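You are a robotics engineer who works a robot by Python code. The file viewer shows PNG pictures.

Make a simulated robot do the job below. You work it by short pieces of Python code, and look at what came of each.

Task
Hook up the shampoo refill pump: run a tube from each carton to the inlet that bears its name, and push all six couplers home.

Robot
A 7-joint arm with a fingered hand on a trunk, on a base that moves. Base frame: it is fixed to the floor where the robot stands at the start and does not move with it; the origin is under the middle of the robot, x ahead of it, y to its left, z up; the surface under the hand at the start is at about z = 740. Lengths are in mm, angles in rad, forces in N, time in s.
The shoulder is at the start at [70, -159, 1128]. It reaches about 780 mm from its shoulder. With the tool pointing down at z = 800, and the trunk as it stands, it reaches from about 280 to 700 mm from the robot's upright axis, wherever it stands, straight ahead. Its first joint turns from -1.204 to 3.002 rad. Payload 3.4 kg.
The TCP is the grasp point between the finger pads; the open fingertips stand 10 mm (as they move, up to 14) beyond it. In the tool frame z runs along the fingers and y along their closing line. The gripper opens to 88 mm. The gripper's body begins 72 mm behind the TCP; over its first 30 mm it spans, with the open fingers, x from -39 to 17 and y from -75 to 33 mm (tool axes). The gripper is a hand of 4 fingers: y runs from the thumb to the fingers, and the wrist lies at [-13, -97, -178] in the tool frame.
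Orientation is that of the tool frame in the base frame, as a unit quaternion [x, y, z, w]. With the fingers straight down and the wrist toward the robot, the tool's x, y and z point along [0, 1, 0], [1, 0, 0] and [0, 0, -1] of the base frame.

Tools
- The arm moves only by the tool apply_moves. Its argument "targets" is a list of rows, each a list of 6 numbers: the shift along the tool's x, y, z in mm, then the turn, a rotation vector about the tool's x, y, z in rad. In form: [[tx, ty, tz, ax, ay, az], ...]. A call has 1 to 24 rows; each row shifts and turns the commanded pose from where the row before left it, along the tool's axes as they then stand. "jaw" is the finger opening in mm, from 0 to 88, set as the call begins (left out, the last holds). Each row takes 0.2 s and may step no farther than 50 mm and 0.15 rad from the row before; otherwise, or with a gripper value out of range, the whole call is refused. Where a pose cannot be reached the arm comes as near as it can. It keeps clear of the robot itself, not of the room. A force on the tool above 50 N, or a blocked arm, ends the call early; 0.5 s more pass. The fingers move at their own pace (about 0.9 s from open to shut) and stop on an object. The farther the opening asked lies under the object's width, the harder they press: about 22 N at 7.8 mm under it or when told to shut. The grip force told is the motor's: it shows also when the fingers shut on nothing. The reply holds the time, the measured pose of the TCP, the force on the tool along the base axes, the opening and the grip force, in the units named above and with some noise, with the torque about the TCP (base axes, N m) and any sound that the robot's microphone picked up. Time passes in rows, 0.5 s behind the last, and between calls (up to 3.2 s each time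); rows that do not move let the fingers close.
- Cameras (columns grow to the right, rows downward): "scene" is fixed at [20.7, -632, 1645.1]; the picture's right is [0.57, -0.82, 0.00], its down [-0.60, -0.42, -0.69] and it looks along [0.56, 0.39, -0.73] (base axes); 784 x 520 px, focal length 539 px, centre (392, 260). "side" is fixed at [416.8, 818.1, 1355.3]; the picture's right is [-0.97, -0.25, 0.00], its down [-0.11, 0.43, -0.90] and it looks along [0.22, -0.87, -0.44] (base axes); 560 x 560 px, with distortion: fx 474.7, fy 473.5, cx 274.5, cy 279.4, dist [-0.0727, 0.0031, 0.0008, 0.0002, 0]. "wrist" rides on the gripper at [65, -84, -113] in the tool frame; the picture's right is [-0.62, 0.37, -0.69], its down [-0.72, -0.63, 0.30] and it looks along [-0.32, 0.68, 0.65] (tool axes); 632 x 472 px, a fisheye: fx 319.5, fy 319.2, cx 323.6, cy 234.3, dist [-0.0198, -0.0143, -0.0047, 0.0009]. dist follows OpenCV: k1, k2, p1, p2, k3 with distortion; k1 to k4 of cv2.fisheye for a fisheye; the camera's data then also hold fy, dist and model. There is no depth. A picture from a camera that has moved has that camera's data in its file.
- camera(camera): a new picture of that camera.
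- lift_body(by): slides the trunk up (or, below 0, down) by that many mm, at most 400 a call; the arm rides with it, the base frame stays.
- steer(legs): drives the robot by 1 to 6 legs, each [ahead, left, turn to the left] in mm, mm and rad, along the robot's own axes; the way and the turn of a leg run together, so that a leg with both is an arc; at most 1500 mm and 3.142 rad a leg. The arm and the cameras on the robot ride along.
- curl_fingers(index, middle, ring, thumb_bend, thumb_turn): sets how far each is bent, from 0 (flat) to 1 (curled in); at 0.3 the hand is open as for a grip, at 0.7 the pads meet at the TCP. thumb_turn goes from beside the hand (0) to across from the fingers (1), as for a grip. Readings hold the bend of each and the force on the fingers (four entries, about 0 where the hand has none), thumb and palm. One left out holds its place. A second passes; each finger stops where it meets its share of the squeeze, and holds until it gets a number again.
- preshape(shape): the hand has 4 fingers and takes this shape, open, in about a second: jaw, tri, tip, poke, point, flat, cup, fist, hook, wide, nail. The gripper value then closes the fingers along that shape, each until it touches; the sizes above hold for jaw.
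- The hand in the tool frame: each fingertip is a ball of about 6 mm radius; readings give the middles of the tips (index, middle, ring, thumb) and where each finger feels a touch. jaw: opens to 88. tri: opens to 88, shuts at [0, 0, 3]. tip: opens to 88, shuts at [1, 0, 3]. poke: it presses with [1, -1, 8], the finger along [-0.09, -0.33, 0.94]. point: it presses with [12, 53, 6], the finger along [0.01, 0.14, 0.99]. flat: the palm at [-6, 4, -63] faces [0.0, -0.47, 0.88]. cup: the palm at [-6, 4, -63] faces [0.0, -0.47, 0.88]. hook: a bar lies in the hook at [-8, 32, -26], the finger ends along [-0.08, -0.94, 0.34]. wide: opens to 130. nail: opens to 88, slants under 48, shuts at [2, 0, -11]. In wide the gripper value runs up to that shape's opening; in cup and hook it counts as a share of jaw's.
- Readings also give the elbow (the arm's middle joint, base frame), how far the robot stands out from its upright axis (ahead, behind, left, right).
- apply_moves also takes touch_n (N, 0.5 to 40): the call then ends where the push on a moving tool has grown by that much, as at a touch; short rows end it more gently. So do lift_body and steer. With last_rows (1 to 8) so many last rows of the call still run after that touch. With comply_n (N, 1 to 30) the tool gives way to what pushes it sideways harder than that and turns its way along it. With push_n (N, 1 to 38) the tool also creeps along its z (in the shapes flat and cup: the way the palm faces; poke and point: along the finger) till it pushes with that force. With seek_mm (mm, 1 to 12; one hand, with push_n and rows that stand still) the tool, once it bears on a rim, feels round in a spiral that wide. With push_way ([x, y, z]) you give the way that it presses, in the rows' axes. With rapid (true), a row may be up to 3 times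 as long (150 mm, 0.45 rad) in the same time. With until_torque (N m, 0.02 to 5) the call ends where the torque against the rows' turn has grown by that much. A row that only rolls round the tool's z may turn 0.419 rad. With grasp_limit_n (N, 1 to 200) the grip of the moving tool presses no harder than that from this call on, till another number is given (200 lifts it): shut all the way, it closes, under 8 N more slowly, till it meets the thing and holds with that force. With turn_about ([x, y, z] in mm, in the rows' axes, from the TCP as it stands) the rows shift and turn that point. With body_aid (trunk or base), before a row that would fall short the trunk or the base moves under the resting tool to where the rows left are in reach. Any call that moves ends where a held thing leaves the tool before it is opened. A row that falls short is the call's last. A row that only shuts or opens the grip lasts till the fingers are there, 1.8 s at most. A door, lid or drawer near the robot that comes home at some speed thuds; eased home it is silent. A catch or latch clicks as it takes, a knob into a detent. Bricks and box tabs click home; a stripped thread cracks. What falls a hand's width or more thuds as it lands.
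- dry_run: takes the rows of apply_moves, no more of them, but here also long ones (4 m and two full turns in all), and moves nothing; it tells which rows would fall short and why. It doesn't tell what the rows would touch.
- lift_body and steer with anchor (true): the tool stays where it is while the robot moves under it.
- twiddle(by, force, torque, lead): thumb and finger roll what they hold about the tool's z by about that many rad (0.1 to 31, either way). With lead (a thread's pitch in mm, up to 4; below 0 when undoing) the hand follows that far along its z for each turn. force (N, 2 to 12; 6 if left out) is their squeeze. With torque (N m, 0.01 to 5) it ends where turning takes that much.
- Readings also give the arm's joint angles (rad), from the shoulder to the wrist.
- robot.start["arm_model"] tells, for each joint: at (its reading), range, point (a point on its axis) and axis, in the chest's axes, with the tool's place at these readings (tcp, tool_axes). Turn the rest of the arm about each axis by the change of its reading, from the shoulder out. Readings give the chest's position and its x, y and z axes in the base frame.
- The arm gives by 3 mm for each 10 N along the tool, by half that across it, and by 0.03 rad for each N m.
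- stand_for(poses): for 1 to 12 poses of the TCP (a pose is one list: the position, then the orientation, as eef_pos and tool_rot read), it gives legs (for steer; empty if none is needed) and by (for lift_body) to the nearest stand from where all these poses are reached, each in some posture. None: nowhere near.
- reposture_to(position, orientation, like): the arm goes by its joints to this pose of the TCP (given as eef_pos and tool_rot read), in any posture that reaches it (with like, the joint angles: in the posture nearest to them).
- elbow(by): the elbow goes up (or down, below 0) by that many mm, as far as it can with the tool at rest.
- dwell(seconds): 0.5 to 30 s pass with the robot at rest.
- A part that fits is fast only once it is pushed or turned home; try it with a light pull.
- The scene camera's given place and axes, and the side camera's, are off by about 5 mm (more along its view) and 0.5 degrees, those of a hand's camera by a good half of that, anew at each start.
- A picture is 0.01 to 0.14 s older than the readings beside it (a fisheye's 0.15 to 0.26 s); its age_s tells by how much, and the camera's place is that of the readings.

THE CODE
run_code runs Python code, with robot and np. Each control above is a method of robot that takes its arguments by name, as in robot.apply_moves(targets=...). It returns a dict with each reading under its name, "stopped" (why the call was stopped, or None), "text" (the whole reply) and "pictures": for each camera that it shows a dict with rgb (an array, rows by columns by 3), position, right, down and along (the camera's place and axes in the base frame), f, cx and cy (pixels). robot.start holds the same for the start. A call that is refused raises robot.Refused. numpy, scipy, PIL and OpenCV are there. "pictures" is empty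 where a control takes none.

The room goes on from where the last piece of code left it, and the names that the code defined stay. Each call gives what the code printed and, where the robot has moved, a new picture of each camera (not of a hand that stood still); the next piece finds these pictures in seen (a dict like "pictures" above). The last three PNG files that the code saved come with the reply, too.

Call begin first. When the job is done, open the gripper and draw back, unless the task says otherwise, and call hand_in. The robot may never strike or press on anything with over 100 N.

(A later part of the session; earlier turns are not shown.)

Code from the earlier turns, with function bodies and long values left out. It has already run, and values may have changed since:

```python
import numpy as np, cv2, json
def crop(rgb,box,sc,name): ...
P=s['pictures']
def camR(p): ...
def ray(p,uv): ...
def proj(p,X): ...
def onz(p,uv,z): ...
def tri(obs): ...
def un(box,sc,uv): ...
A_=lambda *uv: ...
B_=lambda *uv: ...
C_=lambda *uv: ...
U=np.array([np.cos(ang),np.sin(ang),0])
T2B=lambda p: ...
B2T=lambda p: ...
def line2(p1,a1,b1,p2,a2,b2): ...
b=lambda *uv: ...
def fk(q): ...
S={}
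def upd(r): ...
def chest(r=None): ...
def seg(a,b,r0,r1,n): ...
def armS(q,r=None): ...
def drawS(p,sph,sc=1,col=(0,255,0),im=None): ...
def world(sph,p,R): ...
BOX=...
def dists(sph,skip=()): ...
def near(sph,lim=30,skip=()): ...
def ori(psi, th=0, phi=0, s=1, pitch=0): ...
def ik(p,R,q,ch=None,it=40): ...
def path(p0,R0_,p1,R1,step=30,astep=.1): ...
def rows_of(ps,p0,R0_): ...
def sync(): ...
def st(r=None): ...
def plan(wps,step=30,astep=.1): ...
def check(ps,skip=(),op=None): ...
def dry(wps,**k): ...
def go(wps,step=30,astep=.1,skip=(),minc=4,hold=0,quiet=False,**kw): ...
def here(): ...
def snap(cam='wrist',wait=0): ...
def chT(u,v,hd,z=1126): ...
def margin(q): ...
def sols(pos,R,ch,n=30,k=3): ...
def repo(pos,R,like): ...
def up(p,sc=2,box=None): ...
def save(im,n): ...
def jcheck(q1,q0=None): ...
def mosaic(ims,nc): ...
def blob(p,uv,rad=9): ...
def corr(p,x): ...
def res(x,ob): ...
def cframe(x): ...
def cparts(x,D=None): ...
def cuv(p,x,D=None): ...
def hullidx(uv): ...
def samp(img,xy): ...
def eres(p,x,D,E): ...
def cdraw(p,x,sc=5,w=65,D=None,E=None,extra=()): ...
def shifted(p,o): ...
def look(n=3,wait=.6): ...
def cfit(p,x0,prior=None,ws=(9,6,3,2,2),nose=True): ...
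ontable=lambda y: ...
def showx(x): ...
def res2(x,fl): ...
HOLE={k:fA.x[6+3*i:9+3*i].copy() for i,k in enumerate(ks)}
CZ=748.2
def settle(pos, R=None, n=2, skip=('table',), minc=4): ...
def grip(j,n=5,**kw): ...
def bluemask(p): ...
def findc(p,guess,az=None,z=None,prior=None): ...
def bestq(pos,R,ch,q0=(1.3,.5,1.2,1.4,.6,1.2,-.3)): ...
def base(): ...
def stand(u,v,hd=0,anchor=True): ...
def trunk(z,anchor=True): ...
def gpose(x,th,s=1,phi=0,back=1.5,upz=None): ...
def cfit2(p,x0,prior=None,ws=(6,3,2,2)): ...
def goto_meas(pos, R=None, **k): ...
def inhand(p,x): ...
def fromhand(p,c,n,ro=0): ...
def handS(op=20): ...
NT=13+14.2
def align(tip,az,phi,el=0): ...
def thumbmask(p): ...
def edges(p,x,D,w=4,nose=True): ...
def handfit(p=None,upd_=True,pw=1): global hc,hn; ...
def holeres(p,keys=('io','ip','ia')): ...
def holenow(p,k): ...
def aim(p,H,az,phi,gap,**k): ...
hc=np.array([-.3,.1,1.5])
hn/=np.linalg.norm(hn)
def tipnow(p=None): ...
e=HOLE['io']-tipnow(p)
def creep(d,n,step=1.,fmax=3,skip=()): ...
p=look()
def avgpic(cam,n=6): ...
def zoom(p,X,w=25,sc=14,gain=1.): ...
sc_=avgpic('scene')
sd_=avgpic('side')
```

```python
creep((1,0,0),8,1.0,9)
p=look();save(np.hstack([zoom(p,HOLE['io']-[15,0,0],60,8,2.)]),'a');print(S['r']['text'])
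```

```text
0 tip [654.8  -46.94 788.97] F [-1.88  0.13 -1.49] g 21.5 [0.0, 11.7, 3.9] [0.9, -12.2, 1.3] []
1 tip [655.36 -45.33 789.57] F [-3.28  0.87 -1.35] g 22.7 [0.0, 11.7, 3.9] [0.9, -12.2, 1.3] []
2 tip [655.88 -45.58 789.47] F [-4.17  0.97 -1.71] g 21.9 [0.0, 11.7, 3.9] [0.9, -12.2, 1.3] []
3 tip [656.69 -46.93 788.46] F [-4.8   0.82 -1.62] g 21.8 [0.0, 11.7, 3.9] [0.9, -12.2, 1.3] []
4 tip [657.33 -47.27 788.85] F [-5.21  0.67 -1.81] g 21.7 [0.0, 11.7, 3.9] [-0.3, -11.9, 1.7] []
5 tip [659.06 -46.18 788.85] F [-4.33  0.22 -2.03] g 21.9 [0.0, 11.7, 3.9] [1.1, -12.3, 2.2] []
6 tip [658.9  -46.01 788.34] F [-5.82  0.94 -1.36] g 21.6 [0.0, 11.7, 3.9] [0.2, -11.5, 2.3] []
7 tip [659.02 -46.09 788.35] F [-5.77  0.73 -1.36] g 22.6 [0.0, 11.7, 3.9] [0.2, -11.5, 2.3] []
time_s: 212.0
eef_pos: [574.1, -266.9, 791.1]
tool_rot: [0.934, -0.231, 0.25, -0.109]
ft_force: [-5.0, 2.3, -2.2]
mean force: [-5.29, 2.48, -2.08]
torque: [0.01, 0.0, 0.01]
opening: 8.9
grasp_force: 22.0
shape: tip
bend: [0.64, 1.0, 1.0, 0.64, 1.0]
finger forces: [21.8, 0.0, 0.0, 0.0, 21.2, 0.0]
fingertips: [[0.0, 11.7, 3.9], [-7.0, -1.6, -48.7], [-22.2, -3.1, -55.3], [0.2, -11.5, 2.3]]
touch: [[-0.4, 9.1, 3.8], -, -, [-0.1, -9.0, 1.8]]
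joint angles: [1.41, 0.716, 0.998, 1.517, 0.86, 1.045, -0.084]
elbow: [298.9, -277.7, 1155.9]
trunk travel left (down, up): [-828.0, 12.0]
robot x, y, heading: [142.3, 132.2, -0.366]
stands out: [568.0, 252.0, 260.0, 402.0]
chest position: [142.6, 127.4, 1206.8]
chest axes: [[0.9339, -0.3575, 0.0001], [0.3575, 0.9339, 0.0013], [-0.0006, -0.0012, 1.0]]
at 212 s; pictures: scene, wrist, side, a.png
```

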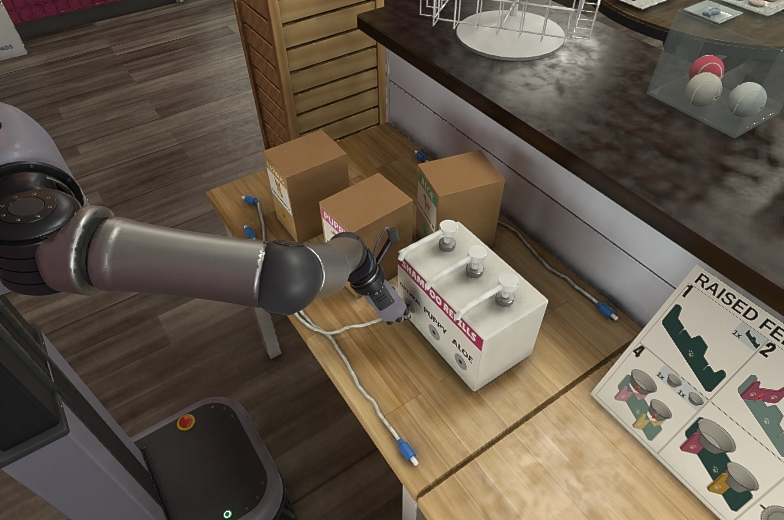

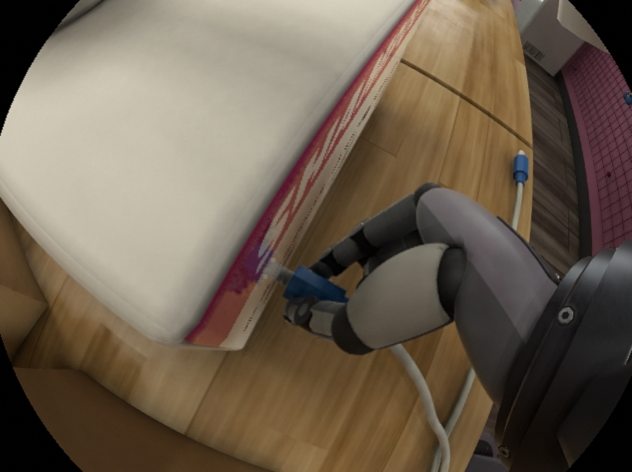

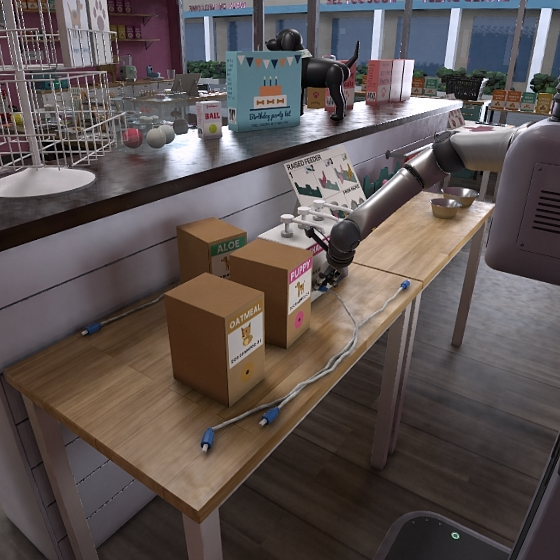

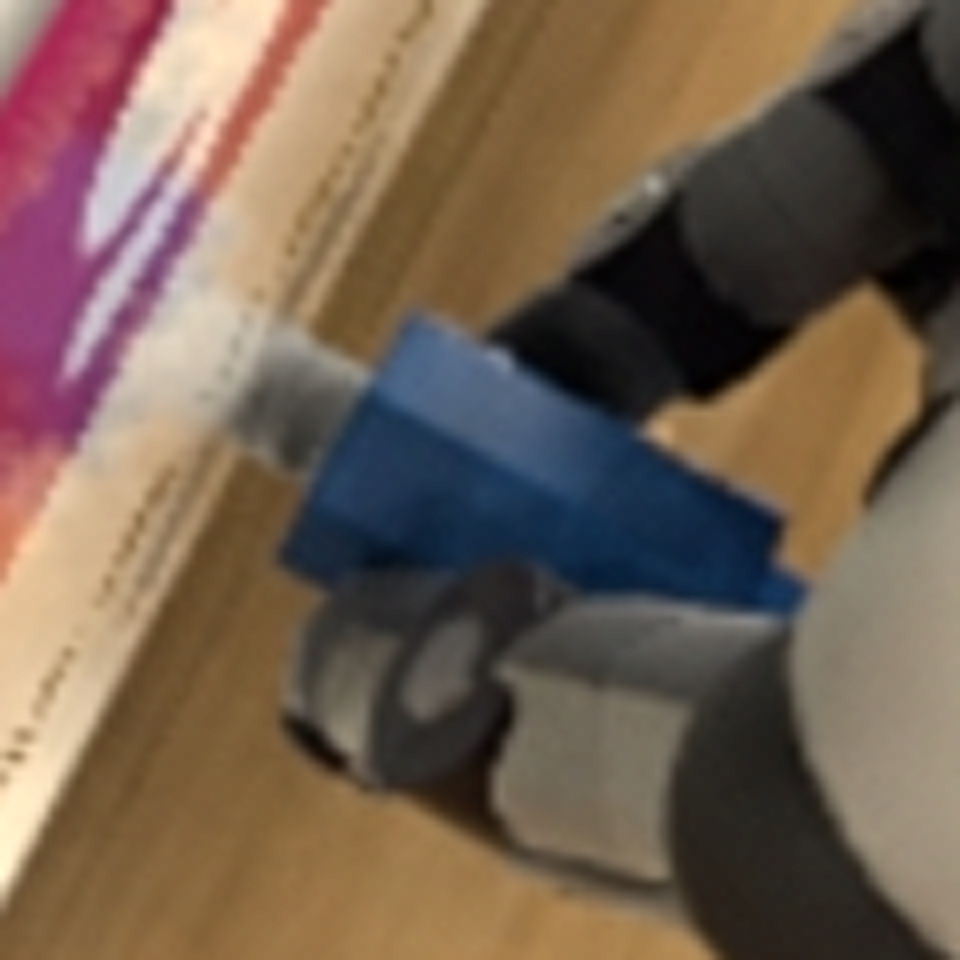

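```python
KNOWN=('time_s','eef_pos','tool_rot','ft_force','mean force','torque','opening','grasp_force','shape','bend','finger forces','fingertips','joint angles','elbow','trunk travel left (down, up)','robot x, y, heading','stands out','chest position','chest axes',"joints allow a turn about the tool's z of",'touch')
def extra(r): return [l for l in r['text'].split('\n') if l.split(':')[0] not in KNOWN]
def creep(d,n,step=1.,fmax=3,skip=(),comp=0):
    d=np.array(d,float);lat=np.zeros(3)
    for i in range(n):
        go([(here()+d*step+lat,None)],hold=3,quiet=True,minc=-3,skip=skip)
        r=S['r'];F=B2T(r['mean force']);ex=extra(r);print(i,'tip',tipnow(),'F',F,'g',r['grasp_force'],r['fingertips'][0],r['fingertips'][3],ex)
        lat=np.clip((F-d*(F@d))*comp,-.4,.4)
        if -F@d>fmax or ex: break
creep((1,0,0),14,1.0,18,comp=.15)
p=look();save(np.hstack([zoom(p,HOLE['io']-[15,0,0],60,8,2.)]),'a')
```

```text
0 tip [659.38 -46.15 788.94] F [-6.16  0.74 -1.28] g 22.8 [0.0, 11.7, 3.9] [0.2, -11.5, 2.3] []
1 tip [659.71 -45.93 789.15] F [-8.02  0.07 -2.03] g 21.8 [0.0, 11.7, 3.9] [0.2, -11.5, 2.3] []
2 tip [661.26 -45.77 788.95] F [-8.87  0.03 -1.3 ] g 22.0 [0.0, 11.7, 3.9] [0.2, -11.5, 2.3] []
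3 tip [661.87 -46.46 788.42] F [-10.22  -0.24  -2.23] g 22.0 [0.0, 11.7, 3.9] [0.2, -11.5, 2.3] []
4 tip [662.4  -46.47 788.02] F [-11.85  -0.5   -1.09] g 22.1 [0.0, 11.7, 3.9] [0.2, -11.5, 2.3] []
5 tip [661.88 -45.93 787.22] F [-11.89  -0.25  -0.77] g 22.5 [0.0, 11.7, 3.9] [0.2, -11.5, 2.3] []
6 tip [662.38 -46.13 787.4 ] F [-12.92   0.77  -1.65] g 21.8 [0.0, 11.7, 3.9] [0.2, -11.5, 2.3] []
7 tip [667.2  -46.09 788.27] F [-10.71   0.15  -1.12] g 22.5 [0.0, 11.7, 3.9] [0.2, -11.5, 2.3] ['heard: snap']
at 220 s; pictures: scene, wrist, side, a.png
```

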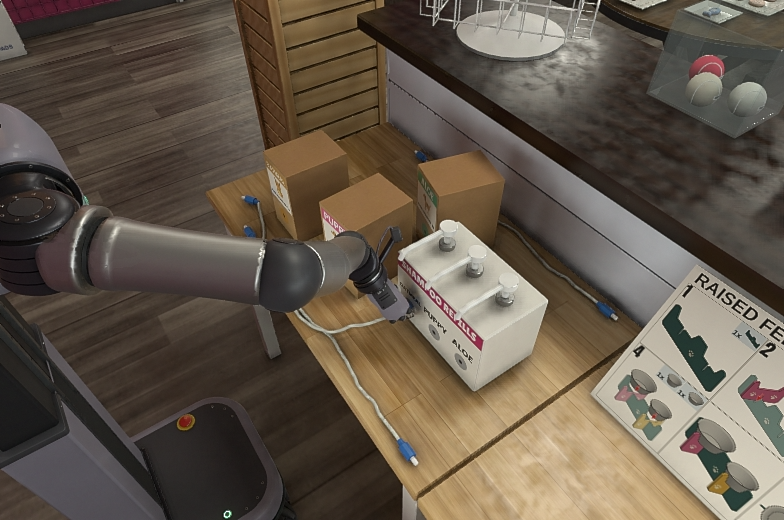

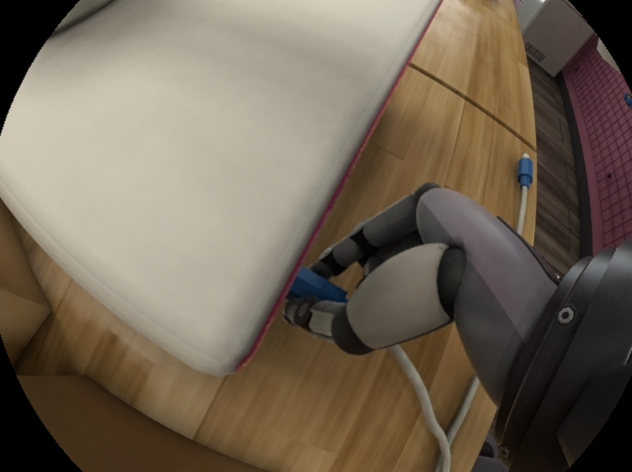

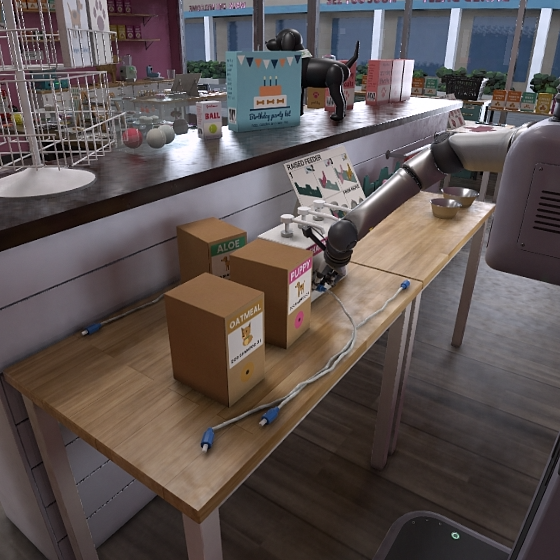

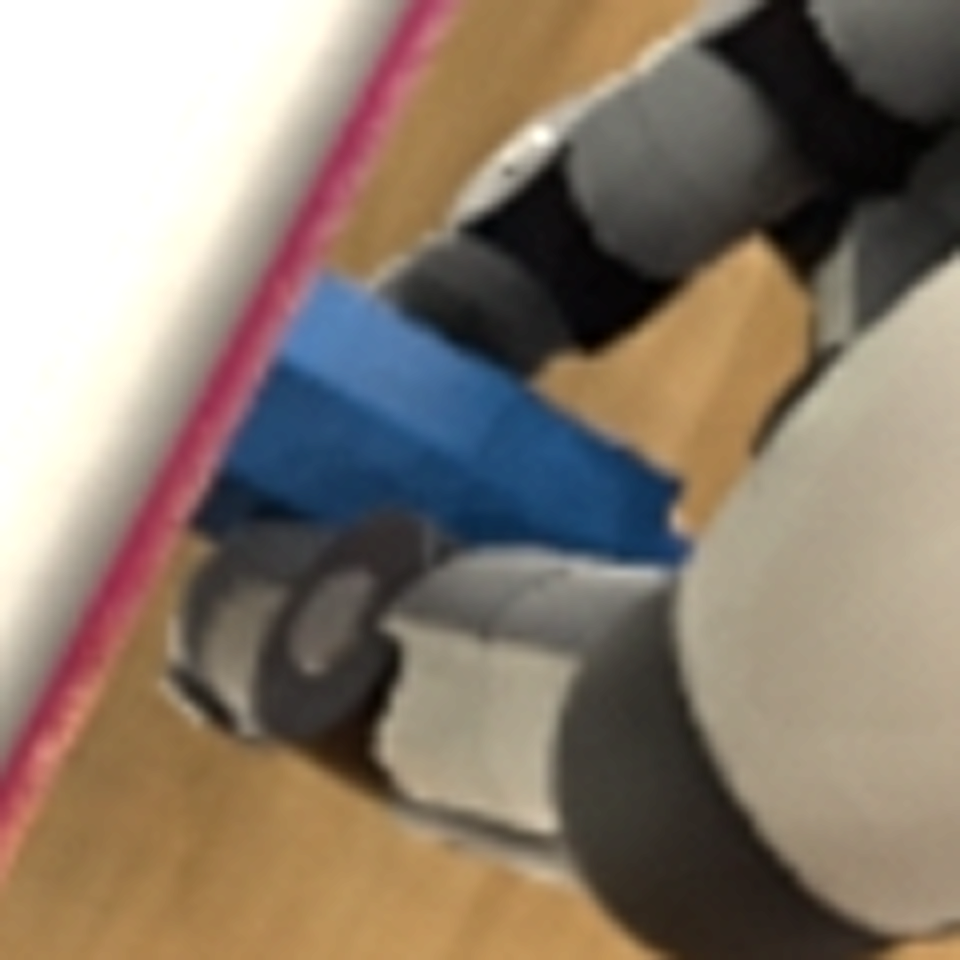

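```python
creep((-1,0,0),10,1.2,3)
def release(d,jaw=30,back=35,upz=25):
    d=np.array(d,float)
    go([(here()+d*1.5,None)],hold=1,minc=-3,quiet=True)
    grip(jaw,5)
    go([(here()-d*back*.5+[0,0,upz*.5],None),(here()-d*back+[0,0,upz],None)],step=8,minc=-3)
release((1,0,0),back=50)
p=look();holeres(p,('ip','ia'))
x,E,q=cfit2(p,[649.5-13,-46,790.2,0,0,0],lambda y:[(y[1]+46)*2,(y[2]-790.2)*2,y[3]*30,y[4]*30]);print(showx(x),q);save(cdraw(p,x,E=E),'a')
```

```text
0 tip [667.07 -46.03 788.17] F [-9.33 -0.14 -0.53] g 22.0 [0.0, 11.7, 3.9] [1.1, -11.6, 2.1] []
1 tip [666.87 -45.79 788.07] F [-7.63 -1.06 -0.57] g 21.5 [0.0, 11.7, 3.9] [1.1, -11.6, 2.1] []
2 tip [665.72 -45.58 787.27] F [-5.39 -1.24 -0.67] g 21.9 [0.0, 11.7, 3.9] [1.1, -11.6, 2.1] []
3 tip [665.54 -45.65 787.27] F [-3.75 -0.72 -0.87] g 22.2 [0.0, 11.7, 3.9] [1.7, -11.6, 1.9] []
4 tip [665.23 -45.66 787.37] F [-2.22 -1.15 -1.69] g 22.0 [0.0, 11.7, 3.9] [1.7, -13.0, 2.1] []
5 tip [664.26 -45.99 785.82] F [ 0.17 -2.18 -1.15] g 21.9 [0.4, 11.4, 2.8] [1.7, -13.0, 2.1] []
6 tip [663.94 -45.95 785.73] F [ 2.49 -2.32 -0.55] g 22.6 [-0.4, 9.7, 3.6] [2.9, -13.2, 3.4] []
7 tip [662.38 -46.28 787.99] F [ 4.95 -2.24 -0.88] g 22.1 [-0.4, 9.7, 3.6] [2.9, -13.2, 3.4] []
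T [634.67 -45.92 790.9 ] err [ 1.83 -0.44  0.38] aerr [-0.19 -0.13 -0.06] F [ 0.46 -0.43  0.  ] op 28.9 g 0.1 q [ 1.41  0.71  0.99  1.5   0.86  1.04 -0.09] 
  tips [[0.1, 20.8, 4.4], [-7.0, -2.9, -40.5], [-21.0, -6.1, -45.8], [0.5, -21.7, 3.1]] [0.0, 0.1, 0.0, 0.0, 0.0, 0.0]
T [584.41 -43.72 815.7 ] err [1.58 1.76 0.18] aerr [-0.3  -0.14 -0.09] F [ 0.08  0.35 -0.1 ] op 28.9 g 0.0 q [1.49 0.85 0.95 1.8  0.78 1.15 0.02] 
ip [ 0.09 -1.87] shift [ 0.52 -0.9   0.77]
ia [ 0.54 -1.2 ] shift [ 0.05 -0.75  0.86]
[637.48 -45.51 789.56  -4.34 -12.45  -7.95] (106, 0.39)
at 233 s; pictures: scene, wrist, side, a.png
```

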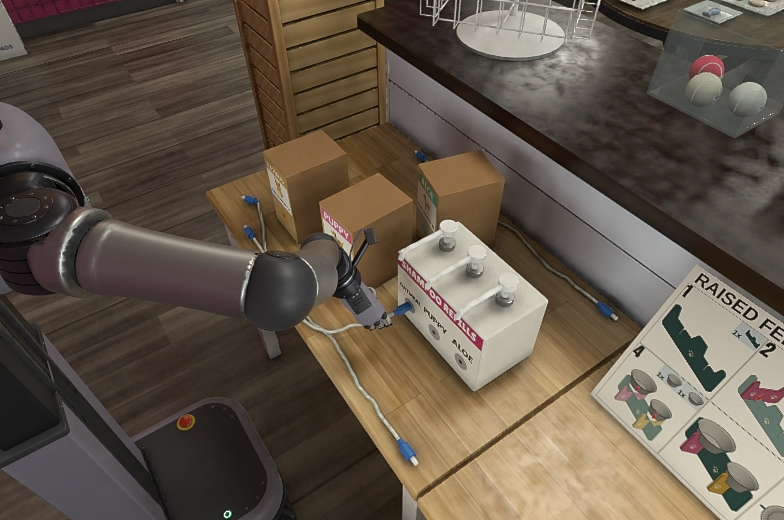

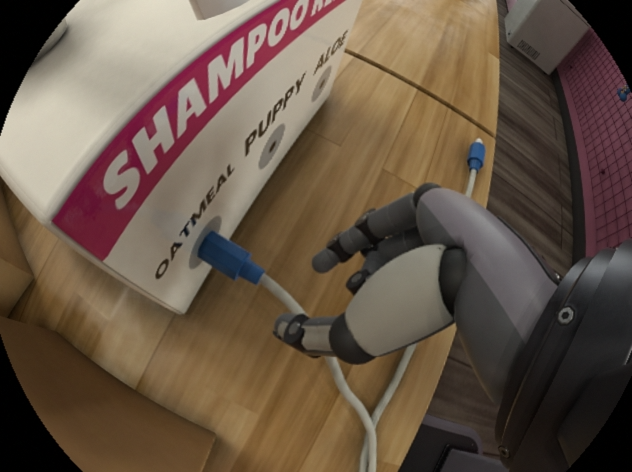

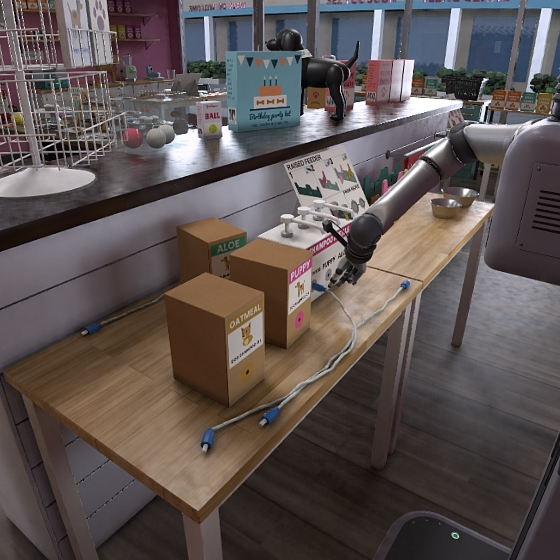

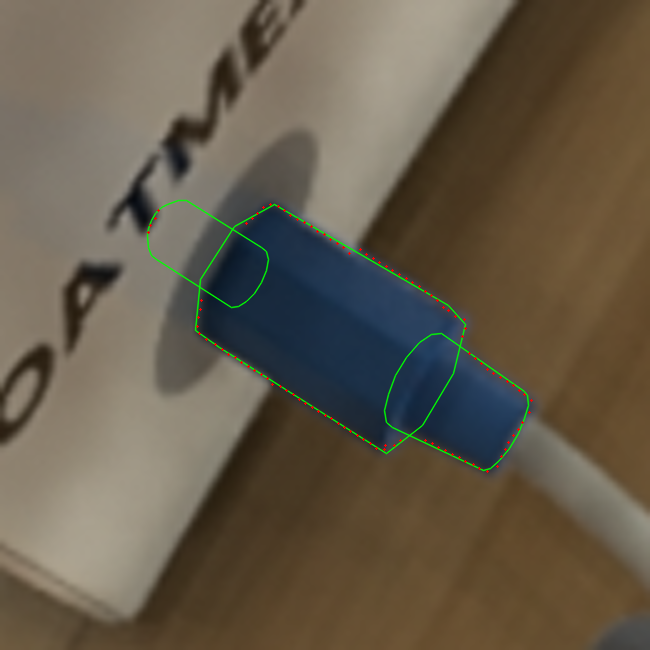

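```python
go([((540,-50,850),None),((490,-50,880),ori(70,20))])
stand(10,520,0,anchor=False)
go([((500,400,840),ori(80,20))]);pa=look()
go([((500,330,820),ori(40,30))]);pb=look()
go([((500,320,800),ori(0,40,10))]);pc=look()
save(mosaic([up(pa,1),up(pb,1),up(pc,1)],3),'a')
```

```text
T [491.88 -48.49 880.4 ] err [1.88 1.51 0.4 ] aerr [-0.33 -0.17 -0.18] F [ 0.21 -0.56 -0.7 ] op 28.9 g 0.1 q [ 1.92  1.47  0.55  2.29  0.26  0.73 -1.19] 
T [413.81 297.54 880.3 ] err [0. 0. 0.] aerr [0. 0. 0.] F [0.16 0.7  0.2 ] op 28.9 g 0.1 q [ 1.91  1.47  0.55  2.29  0.26  0.72 -1.18] 
base [ 12.88 521.14  -0.46] 1207.3 [443.0, 255.0, 253.0, 505.0]
T [501.35 399.68 838.7 ] err [ 1.35 -0.32 -1.3 ] aerr [ 0.03  0.09 -0.43] F [ 0.48 -0.14  0.2 ] op 28.9 g 0.0 q [ 1.67  0.85  0.74  1.94  0.27  0.64 -0.88] 
T [500.52 330.05 818.8 ] err [ 0.52  0.05 -1.2 ] aerr [-0.05 -0.11 -0.17] F [0.37 0.14 0.1 ] op 28.9 g 0.0 q [ 1.43  0.94  0.89  1.95  0.15  1.07 -0.33] 
T [500.98 320.38 800.6 ] err [0.98 0.38 0.6 ] aerr [ 0.03 -0.01 -0.08] F [-0.19 -0.07  0.5 ] op 28.9 g 0.0 q [1.2  0.79 1.12 1.82 0.36 1.43 0.24]
at 247 s; pictures: scene, wrist, side, a.png
```

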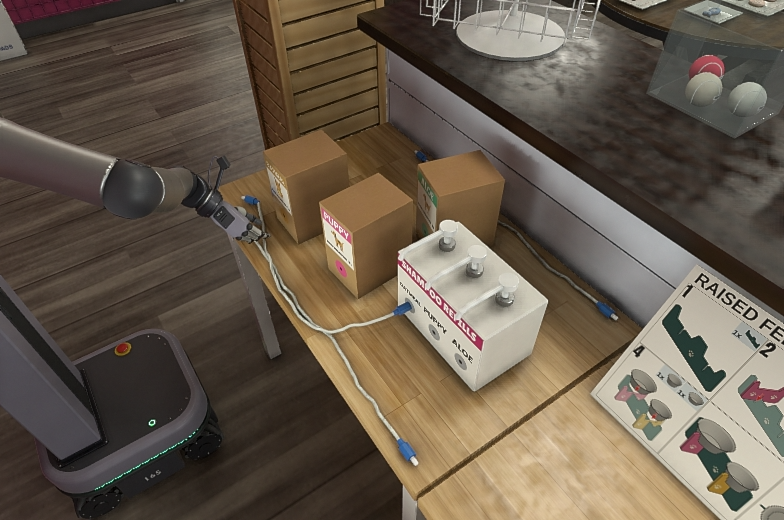

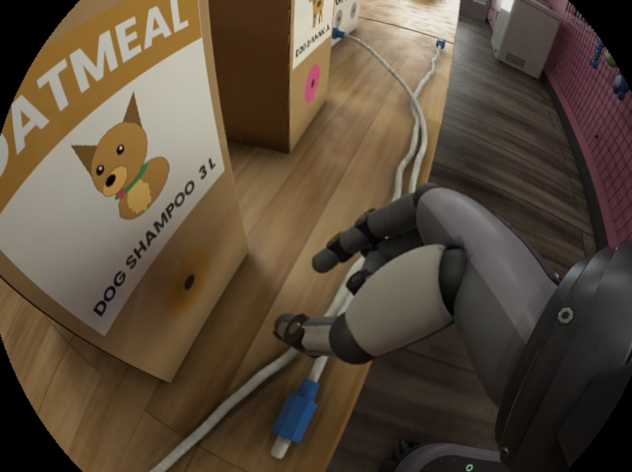

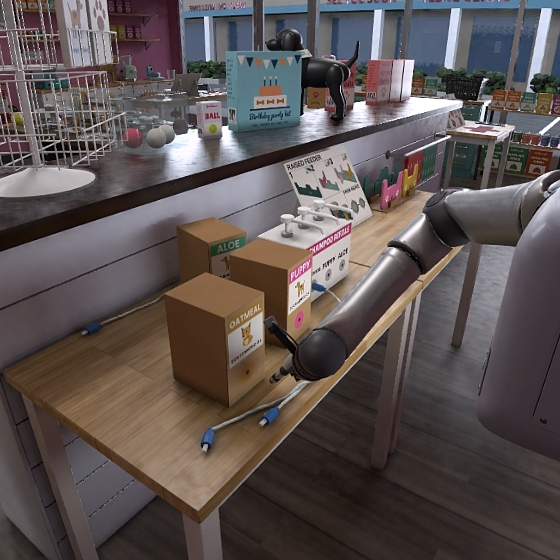

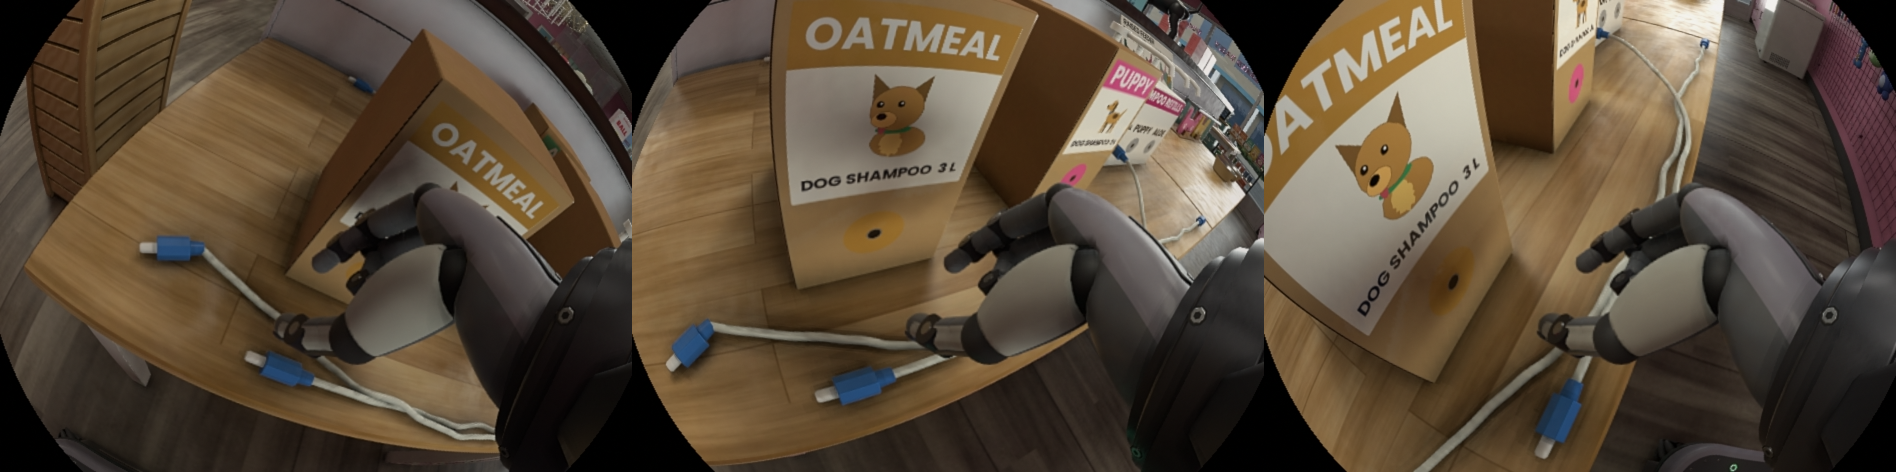

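```python
o=[]
for p in (pb,pc):
    b_=blob(p,proj(p,T2B((563.5,339,790))),8);o.append((p,b_[0]))
X,e=tri(o);print(B2T(X),e);HOLE['co']=B2T(X)
save(up(pb,3,(100,0,450,330)),'a');save(up(pc,3,(0,0,380,420)),'b')
xl,E=findc(pa,(530,470),110);save(cdraw(pa,xl,E=E),'c')
xbl,E=findc(pa,(485,376),90)
```

```text
[563.43 342.22 792.7 ] [0.27 0.27]
coupler [536.3  488.47 747.98 120.07   0.26   6.62] (97, 0.3)
coupler [483.93 378.8  747.94  89.79   0.84   2.9 ] (105, 0.37)
at 247 s; pictures: a.png, b.png, c.png
```

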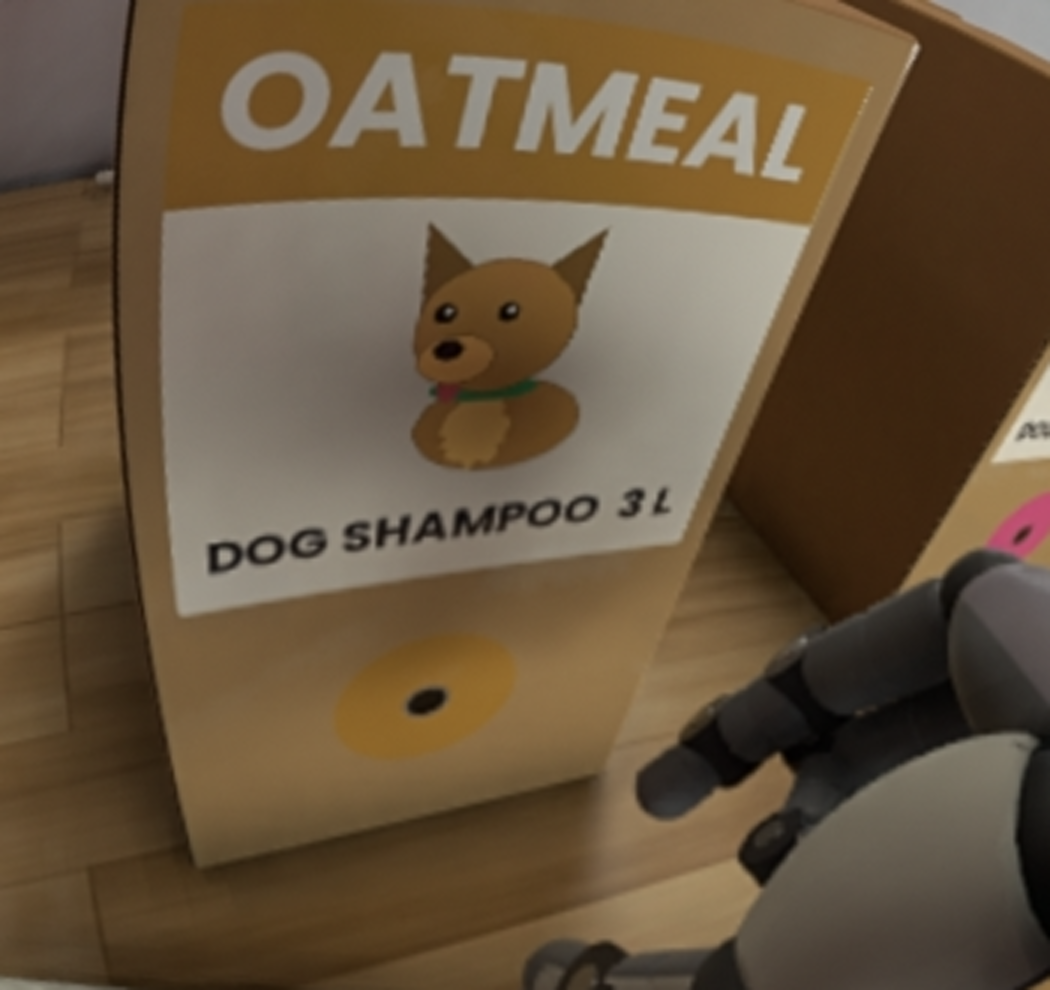

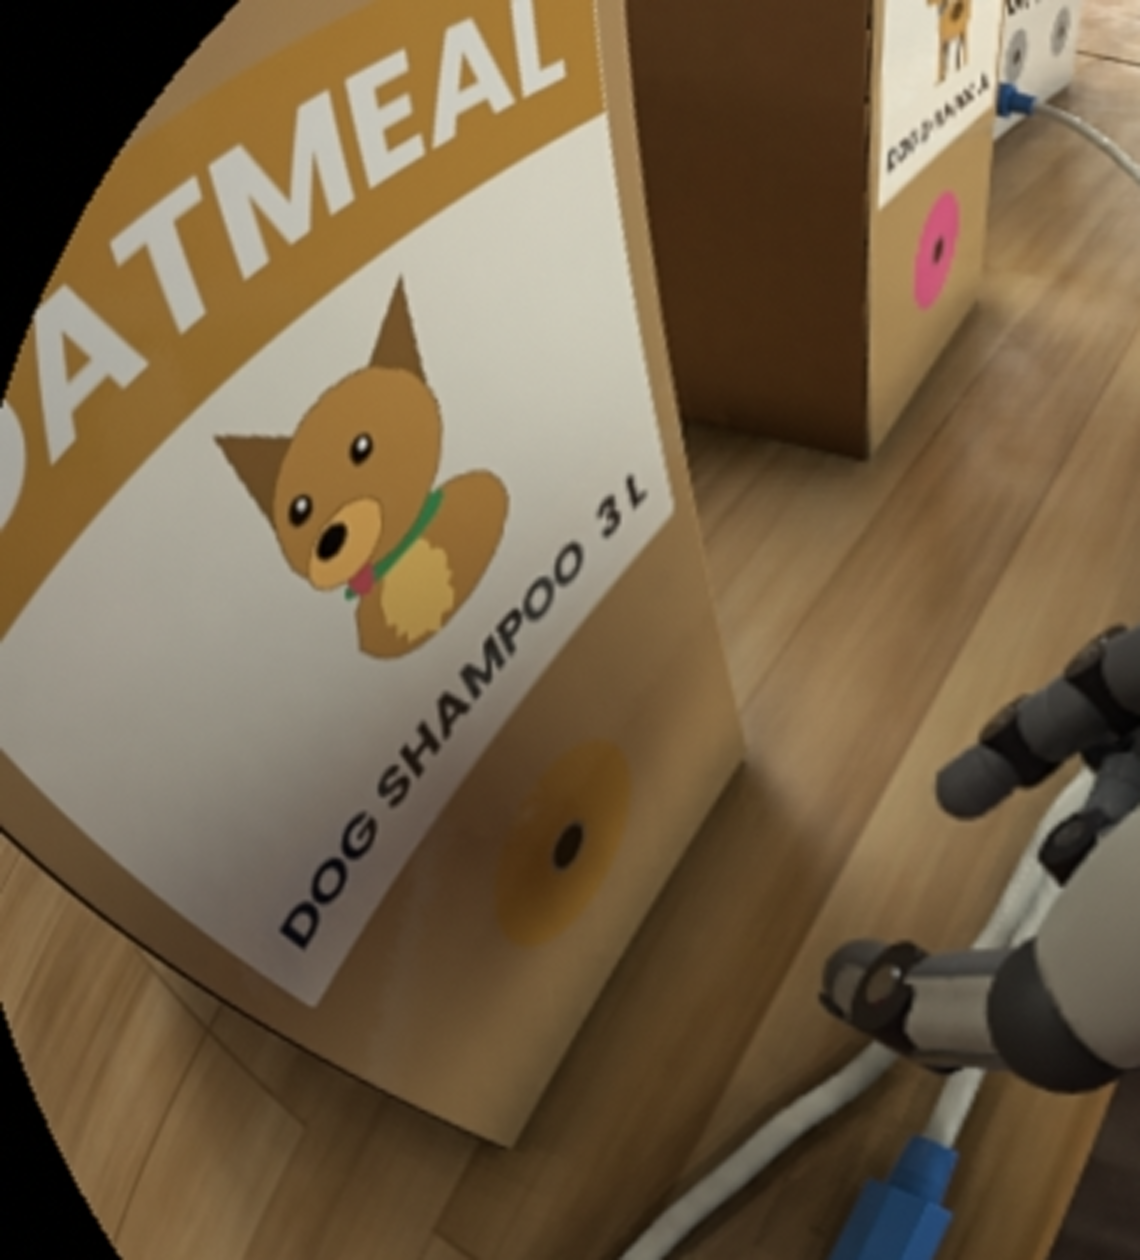

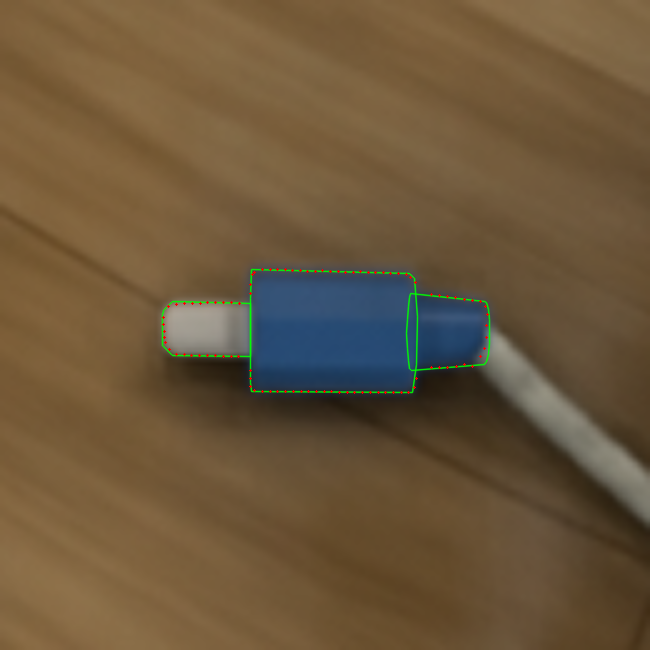

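```python
fb=lambda *uv:(pb,un((100,0),3,uv));fc=lambda *uv:(pc,un((0,0),3,uv))
for p_,uv in o: print('hole',B2T(onz(p_,uv,790.2)))
cs={}
for k,ob_ in {'FL':[fb(198,869),fc(511,1149)],'FR':[fb(600,773),fc(746,762)],'lblL':[fb(181,617),fc(316,1006)],'lblR':[fb(682,540),fc(673,516)],'lblRt':[fb(809,227),fc(606,113)]}.items():
    X,e=tri(ob_);print(k,B2T(X),e,[B2T(onz(*a,740)) for a in ob_] if k[0]=='F' else '')
def hover(x,th,jaw=32,s=1,**k):
    g,R=gpose(x,th,s,back=1.,upz=747.8);n=np.array([np.cos(x[3]),np.sin(x[3]),0])
    return g-n*8+[0,0,20],R
def pick(x,th,upz=747.9,back=1.5):
    global hc,hn
    p=look();x,E,q=cfit2(p,x,lambda y:[(y[2]-CZ)*2,y[4]*30],ws=(9,6,3,2));print('on table',showx(x),q);a0=cdraw(p,x,E=E)
    g,R=gpose(x,th,back=back,upz=upz)
    go([(here()+g+[0,0,6]-B2T(p['tp']),R)],step=6,skip=('table',),minc=2,quiet=True)
    goto_meas(g,R,step=3,skip=('table',),minc=2,hold=3)
    grip(0,8)
    go([(here()+[0,0,16],None)],step=6,skip=('table',),minc=2)
    hc=np.array([.8,-.4,1.]);hn=np.array([np.cos(np.radians(th)),0,np.sin(np.radians(th))])
    p,x,E,tip=handfit();save(np.hstack([a0,cdraw(p,x,E=E)]),'a');return p
go([((480,380,830),ori(60,30)),((500,470,800),ori(120,38)),hover(xl,38)],jaw=32)
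```

```text
hole [565.37 341.61 790.2 ]
hole [564.75 341.29 790.2 ]
FL [565.09 397.5  742.82] [0.23 0.23] [array([566.83, 397.71, 740.  ]), array([566.18, 397.51, 740.  ])]
FR [557.24 294.65 756.3 ] [0.55 0.55] [array([566.37, 285.48, 740.  ]), array([564.23, 287.54, 740.  ])]
lblL [564.41 391.27 829.05] [0.4 0.4] 
lblR [558.05 297.4  835.96] [0.73 0.73] 
lblRt [560.09 295.17 903.66] [0.35 0.35] 
Traceback (most recent call last):
  File "code48", line 20, in <module>
    go([((480,380,830),ori(60,30)),((500,470,800),ori(120,38)),hover(xl,38)],jaw=32)
    ~~^^^^^^^^^^^^^^^^^^^^^^^^^^^^^^^^^^^^^^^^^^^^^^^^^^^^^^^^^^^^^^^^^^^^^^^^^^^^^^
  File "code6", line 73, in go
    if any(v[0]<minc for v in m.values()): raise Exception('too close %s'%m)
                                           ^^^^^^^^^^^^^^^^^^^^^^^^^^^^^^^^^
Exception: too close {'oat': (-9.5, 50), 'table': (21.8, 26)}
at 247 s; pictures: none, as the robot has not moved
```

```python
HOLE['co']=np.array([565.1,341.5,790.2]);BOX['oat']=[638.5,341.5,0.3,73.5,56.5,740,942]
go([((480,380,830),ori(60,20)),((510,480,800),ori(120,8)),hover(xl,8)],jaw=32)
p=pick(xl,8)
```

```text
T [542.39 480.31 771.1 ] err [ 1.37 -0.01  0.33] aerr [-0.1   0.16 -0.31] F [-0.12 -0.26  0.2 ] op 30.7 g 0.0 q [ 1.54  0.37  0.64  1.38  0.19  0.13 -1.16] 
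on table [537.8  488.68 748.3  117.82  -2.37   8.76] (119, 0.53)
T [538.38 485.52 751.6 ] err [ 0.69 -0.77 -0.94] aerr [-0.18 -0.09  0.05] F [-0.42  0.26  0.02] op 30.7 g 0.0 q [ 1.47  0.35  0.67  1.35  0.18  0.18 -1.15] 
T [538.5  485.47 751.6 ] err [ 0.82 -0.83 -0.94] aerr [-0.18 -0.09  0.05] F [0.05 0.1  0.16] op 10.0 g 22.1 q [ 1.47  0.35  0.67  1.34  0.18  0.18 -1.15] ['touch: [[-0.3, 7.9, 3.1], -, -, [-0.1, -10.2, 1.9]]']
  tips [[0.1, 9.7, 3.4], [-7.0, -1.7, -48.8], [-21.2, -3.5, -55.4], [-0.6, -12.3, 2.3]] [21.4, 0.0, 0.1, 0.0, 21.5, 0.1]
T [538.24 486.44 766.9 ] err [ 0.56  0.14 -1.64] aerr [-0.18 -0.08 -0.03] F [-0.02 -0.22 -0.3 ] op 10.0 g 22.2 q [ 1.52  0.35  0.65  1.4   0.2   0.19 -1.13] ['touch: [[0.4, 8.8, 2.5], -, -, [0.4, -9.7, 2.1]]']
coupler [537.91 489.72 762.61 117.56  -2.33  -0.21] (87, 0.33) hand [2.27 0.18 5.79] [0.98 0.01 0.18] tip [525.33 513.81 761.5 ]
at 262 s; pictures: scene, wrist, side, a.png
```

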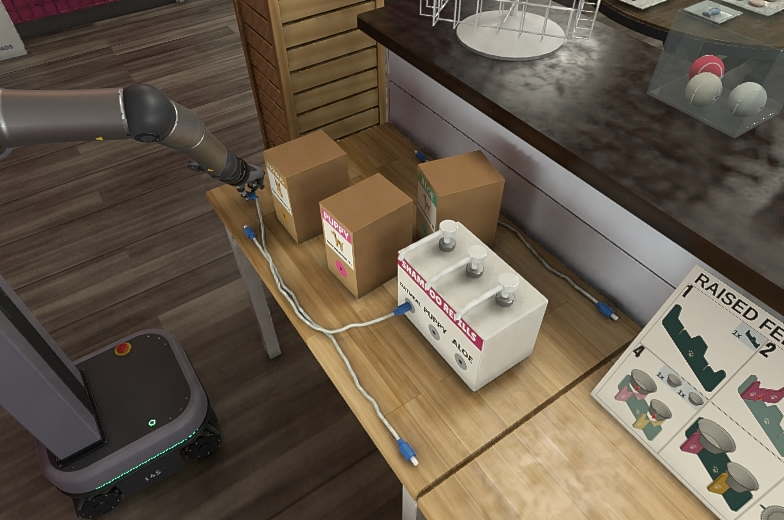

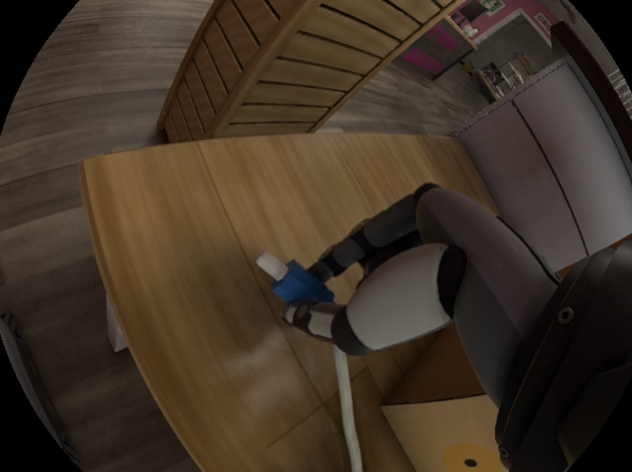

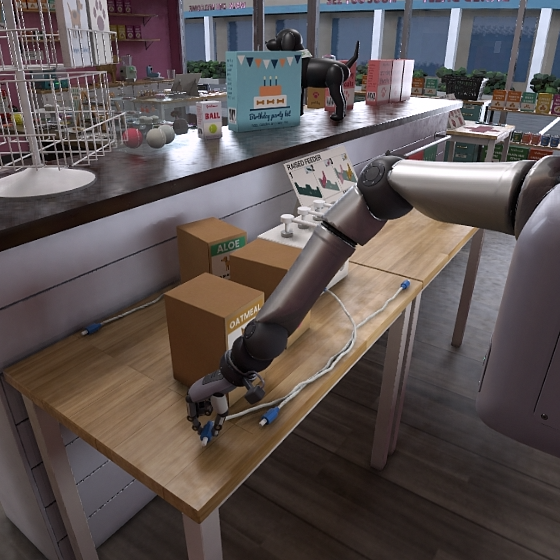

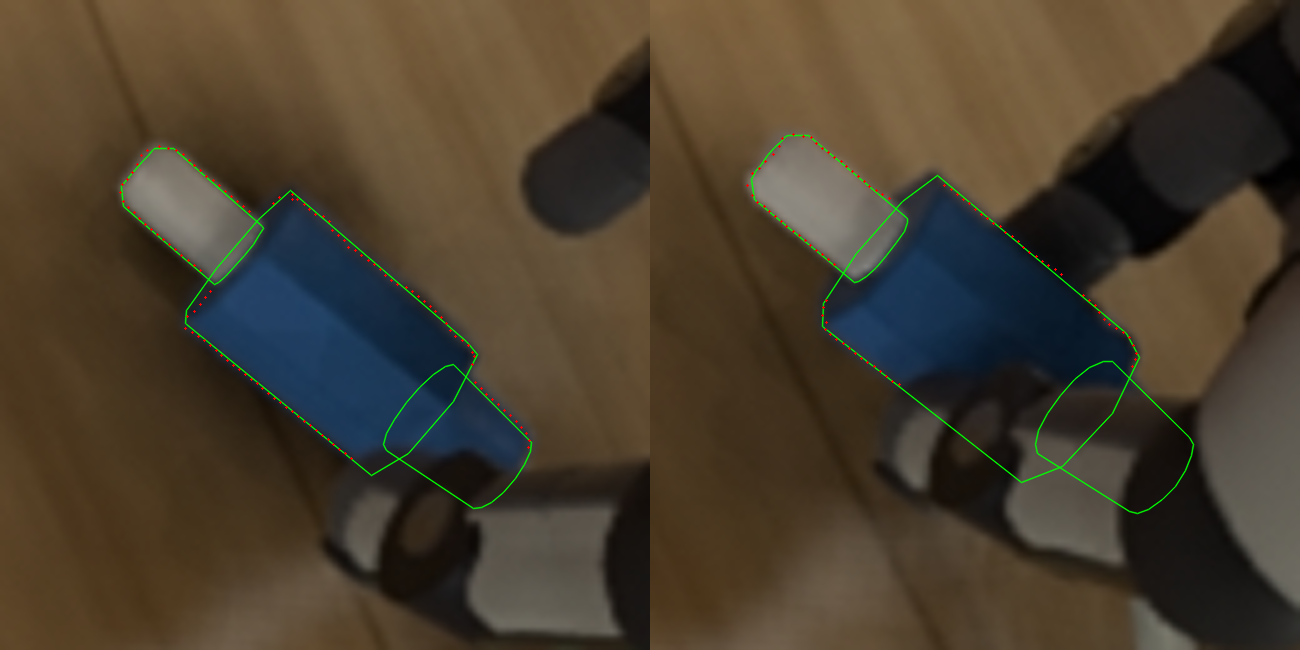

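```python
go([((530,478,766),ori(65,8))],step=10,astep=.08,skip=('table',))
go([((530,478,753.5),None)],step=5,skip=('table',),hold=1)
grip(32,5)
go([((515,455,785),ori(65,25))],step=12,skip=('table',))
p=look(wait=2);xl,E=findc(p,(530,478),65)
go([hover(xl,38)],skip=('table',))
p=pick(xl,38,upz=747.7)
```

```text
T [531.32 477.07 765.2 ] err [ 1.32 -0.93 -0.8 ] aerr [ 0.1  -0.11 -0.39] F [ 0.49 -0.45 -0.5 ] op 9.9 g 21.8 q [ 1.43  0.29  0.82  1.5   0.61  0.97 -0.78] ['touch: [[0.2, 8.3, 3.4], -, -, [0.3, -9.5, 2.0]]']
T [531.63 477.93 751.5 ] err [ 1.63 -0.07 -2.  ] aerr [ 0.02 -0.03 -0.38] F [-0.21 -0.29  0.1 ] op 9.9 g 22.6 q [ 1.4   0.28  0.81  1.46  0.59  0.95 -0.77] ['touch: [[-0.6, 7.8, 2.7], -, -, [1.2, -10.6, 1.9]]']
T [531.63 477.93 751.5 ] err [ 1.63 -0.07 -2.  ] aerr [ 0.02 -0.03 -0.38] F [0.18 0.12 0.01] op 30.8 g 0.1 q [ 1.4   0.28  0.81  1.46  0.59  0.95 -0.77] 
  tips [[0.0, 21.7, 4.2], [-7.5, -3.5, -40.1], [-20.7, -6.2, -47.6], [-0.5, -22.8, 3.1]] [0.0, 0.0, 0.0, 0.0, 0.1, 0.0]
T [515.89 455.16 784.  ] err [ 0.89  0.16 -1.  ] aerr [-0.06  0.08 -0.3 ] F [-0.5  -0.08 -0.1 ] op 30.8 g 0.1 q [ 1.41  0.58  0.85  1.74  0.18  0.87 -0.48] 
coupler [530.7  483.02 747.85  75.17  -1.34   3.72] (137, 0.2)
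T [528.65 471.99 769.4 ] err [ 0.73 -0.55 -0.76] aerr [-0.08  0.06 -0.25] F [ 0.59  0.97 -0.4 ] op 30.8 g 0.1 q [ 1.24  0.65  0.97  1.57 -0.28  0.55 -0.25] 
on table [531.36 483.74 748.21  75.1   -1.     3.3 ] (100, 0.21)
T [529.41 480.41 751.4 ] err [ 0.11 -1.17 -0.11] aerr [ 0.   -0.01 -0.19] F [ 0.37  0.04 -0.23] op 30.8 g 0.2 q [ 1.18  0.6   0.99  1.49 -0.32  0.55 -0.22] 
T [529.44 480.31 751.3 ] err [ 0.15 -1.26 -0.21] aerr [ 0.   -0.01 -0.19] F [0.06 0.12 0.03] op 7.5 g 22.2 q [ 1.18  0.6   0.99  1.49 -0.32  0.55 -0.22] ['touch: [[-0.2, 7.4, 3.8], -, -, [0.1, -10.1, 2.6]]']
  tips [[0.9, 9.5, 5.0], [-6.3, -2.1, -49.5], [-21.1, -3.9, -54.8], [0.6, -14.1, 1.8]] [22.5, 0.0, 0.0, 0.1, 22.5, 0.0]
T [529.96 480.94 767.  ] err [ 0.66 -0.64 -0.51] aerr [ 0.   -0.01 -0.19] F [0.28 0.11 0.  ] op 7.5 g 22.3 q [ 1.23  0.62  0.97  1.55 -0.27  0.56 -0.25] ['touch: [[0.3, 6.8, 3.0], -, -, [0.1, -9.9, 3.1]]']
coupler [531.67 483.62 763.8   78.23   0.26  -0.02] (98, 0.36) hand [ 0.47 -0.83  4.81] [ 0.79 -0.06  0.61] tip [537.22 510.25 763.92]
at 282 s; pictures: scene, wrist, side, a.png
```

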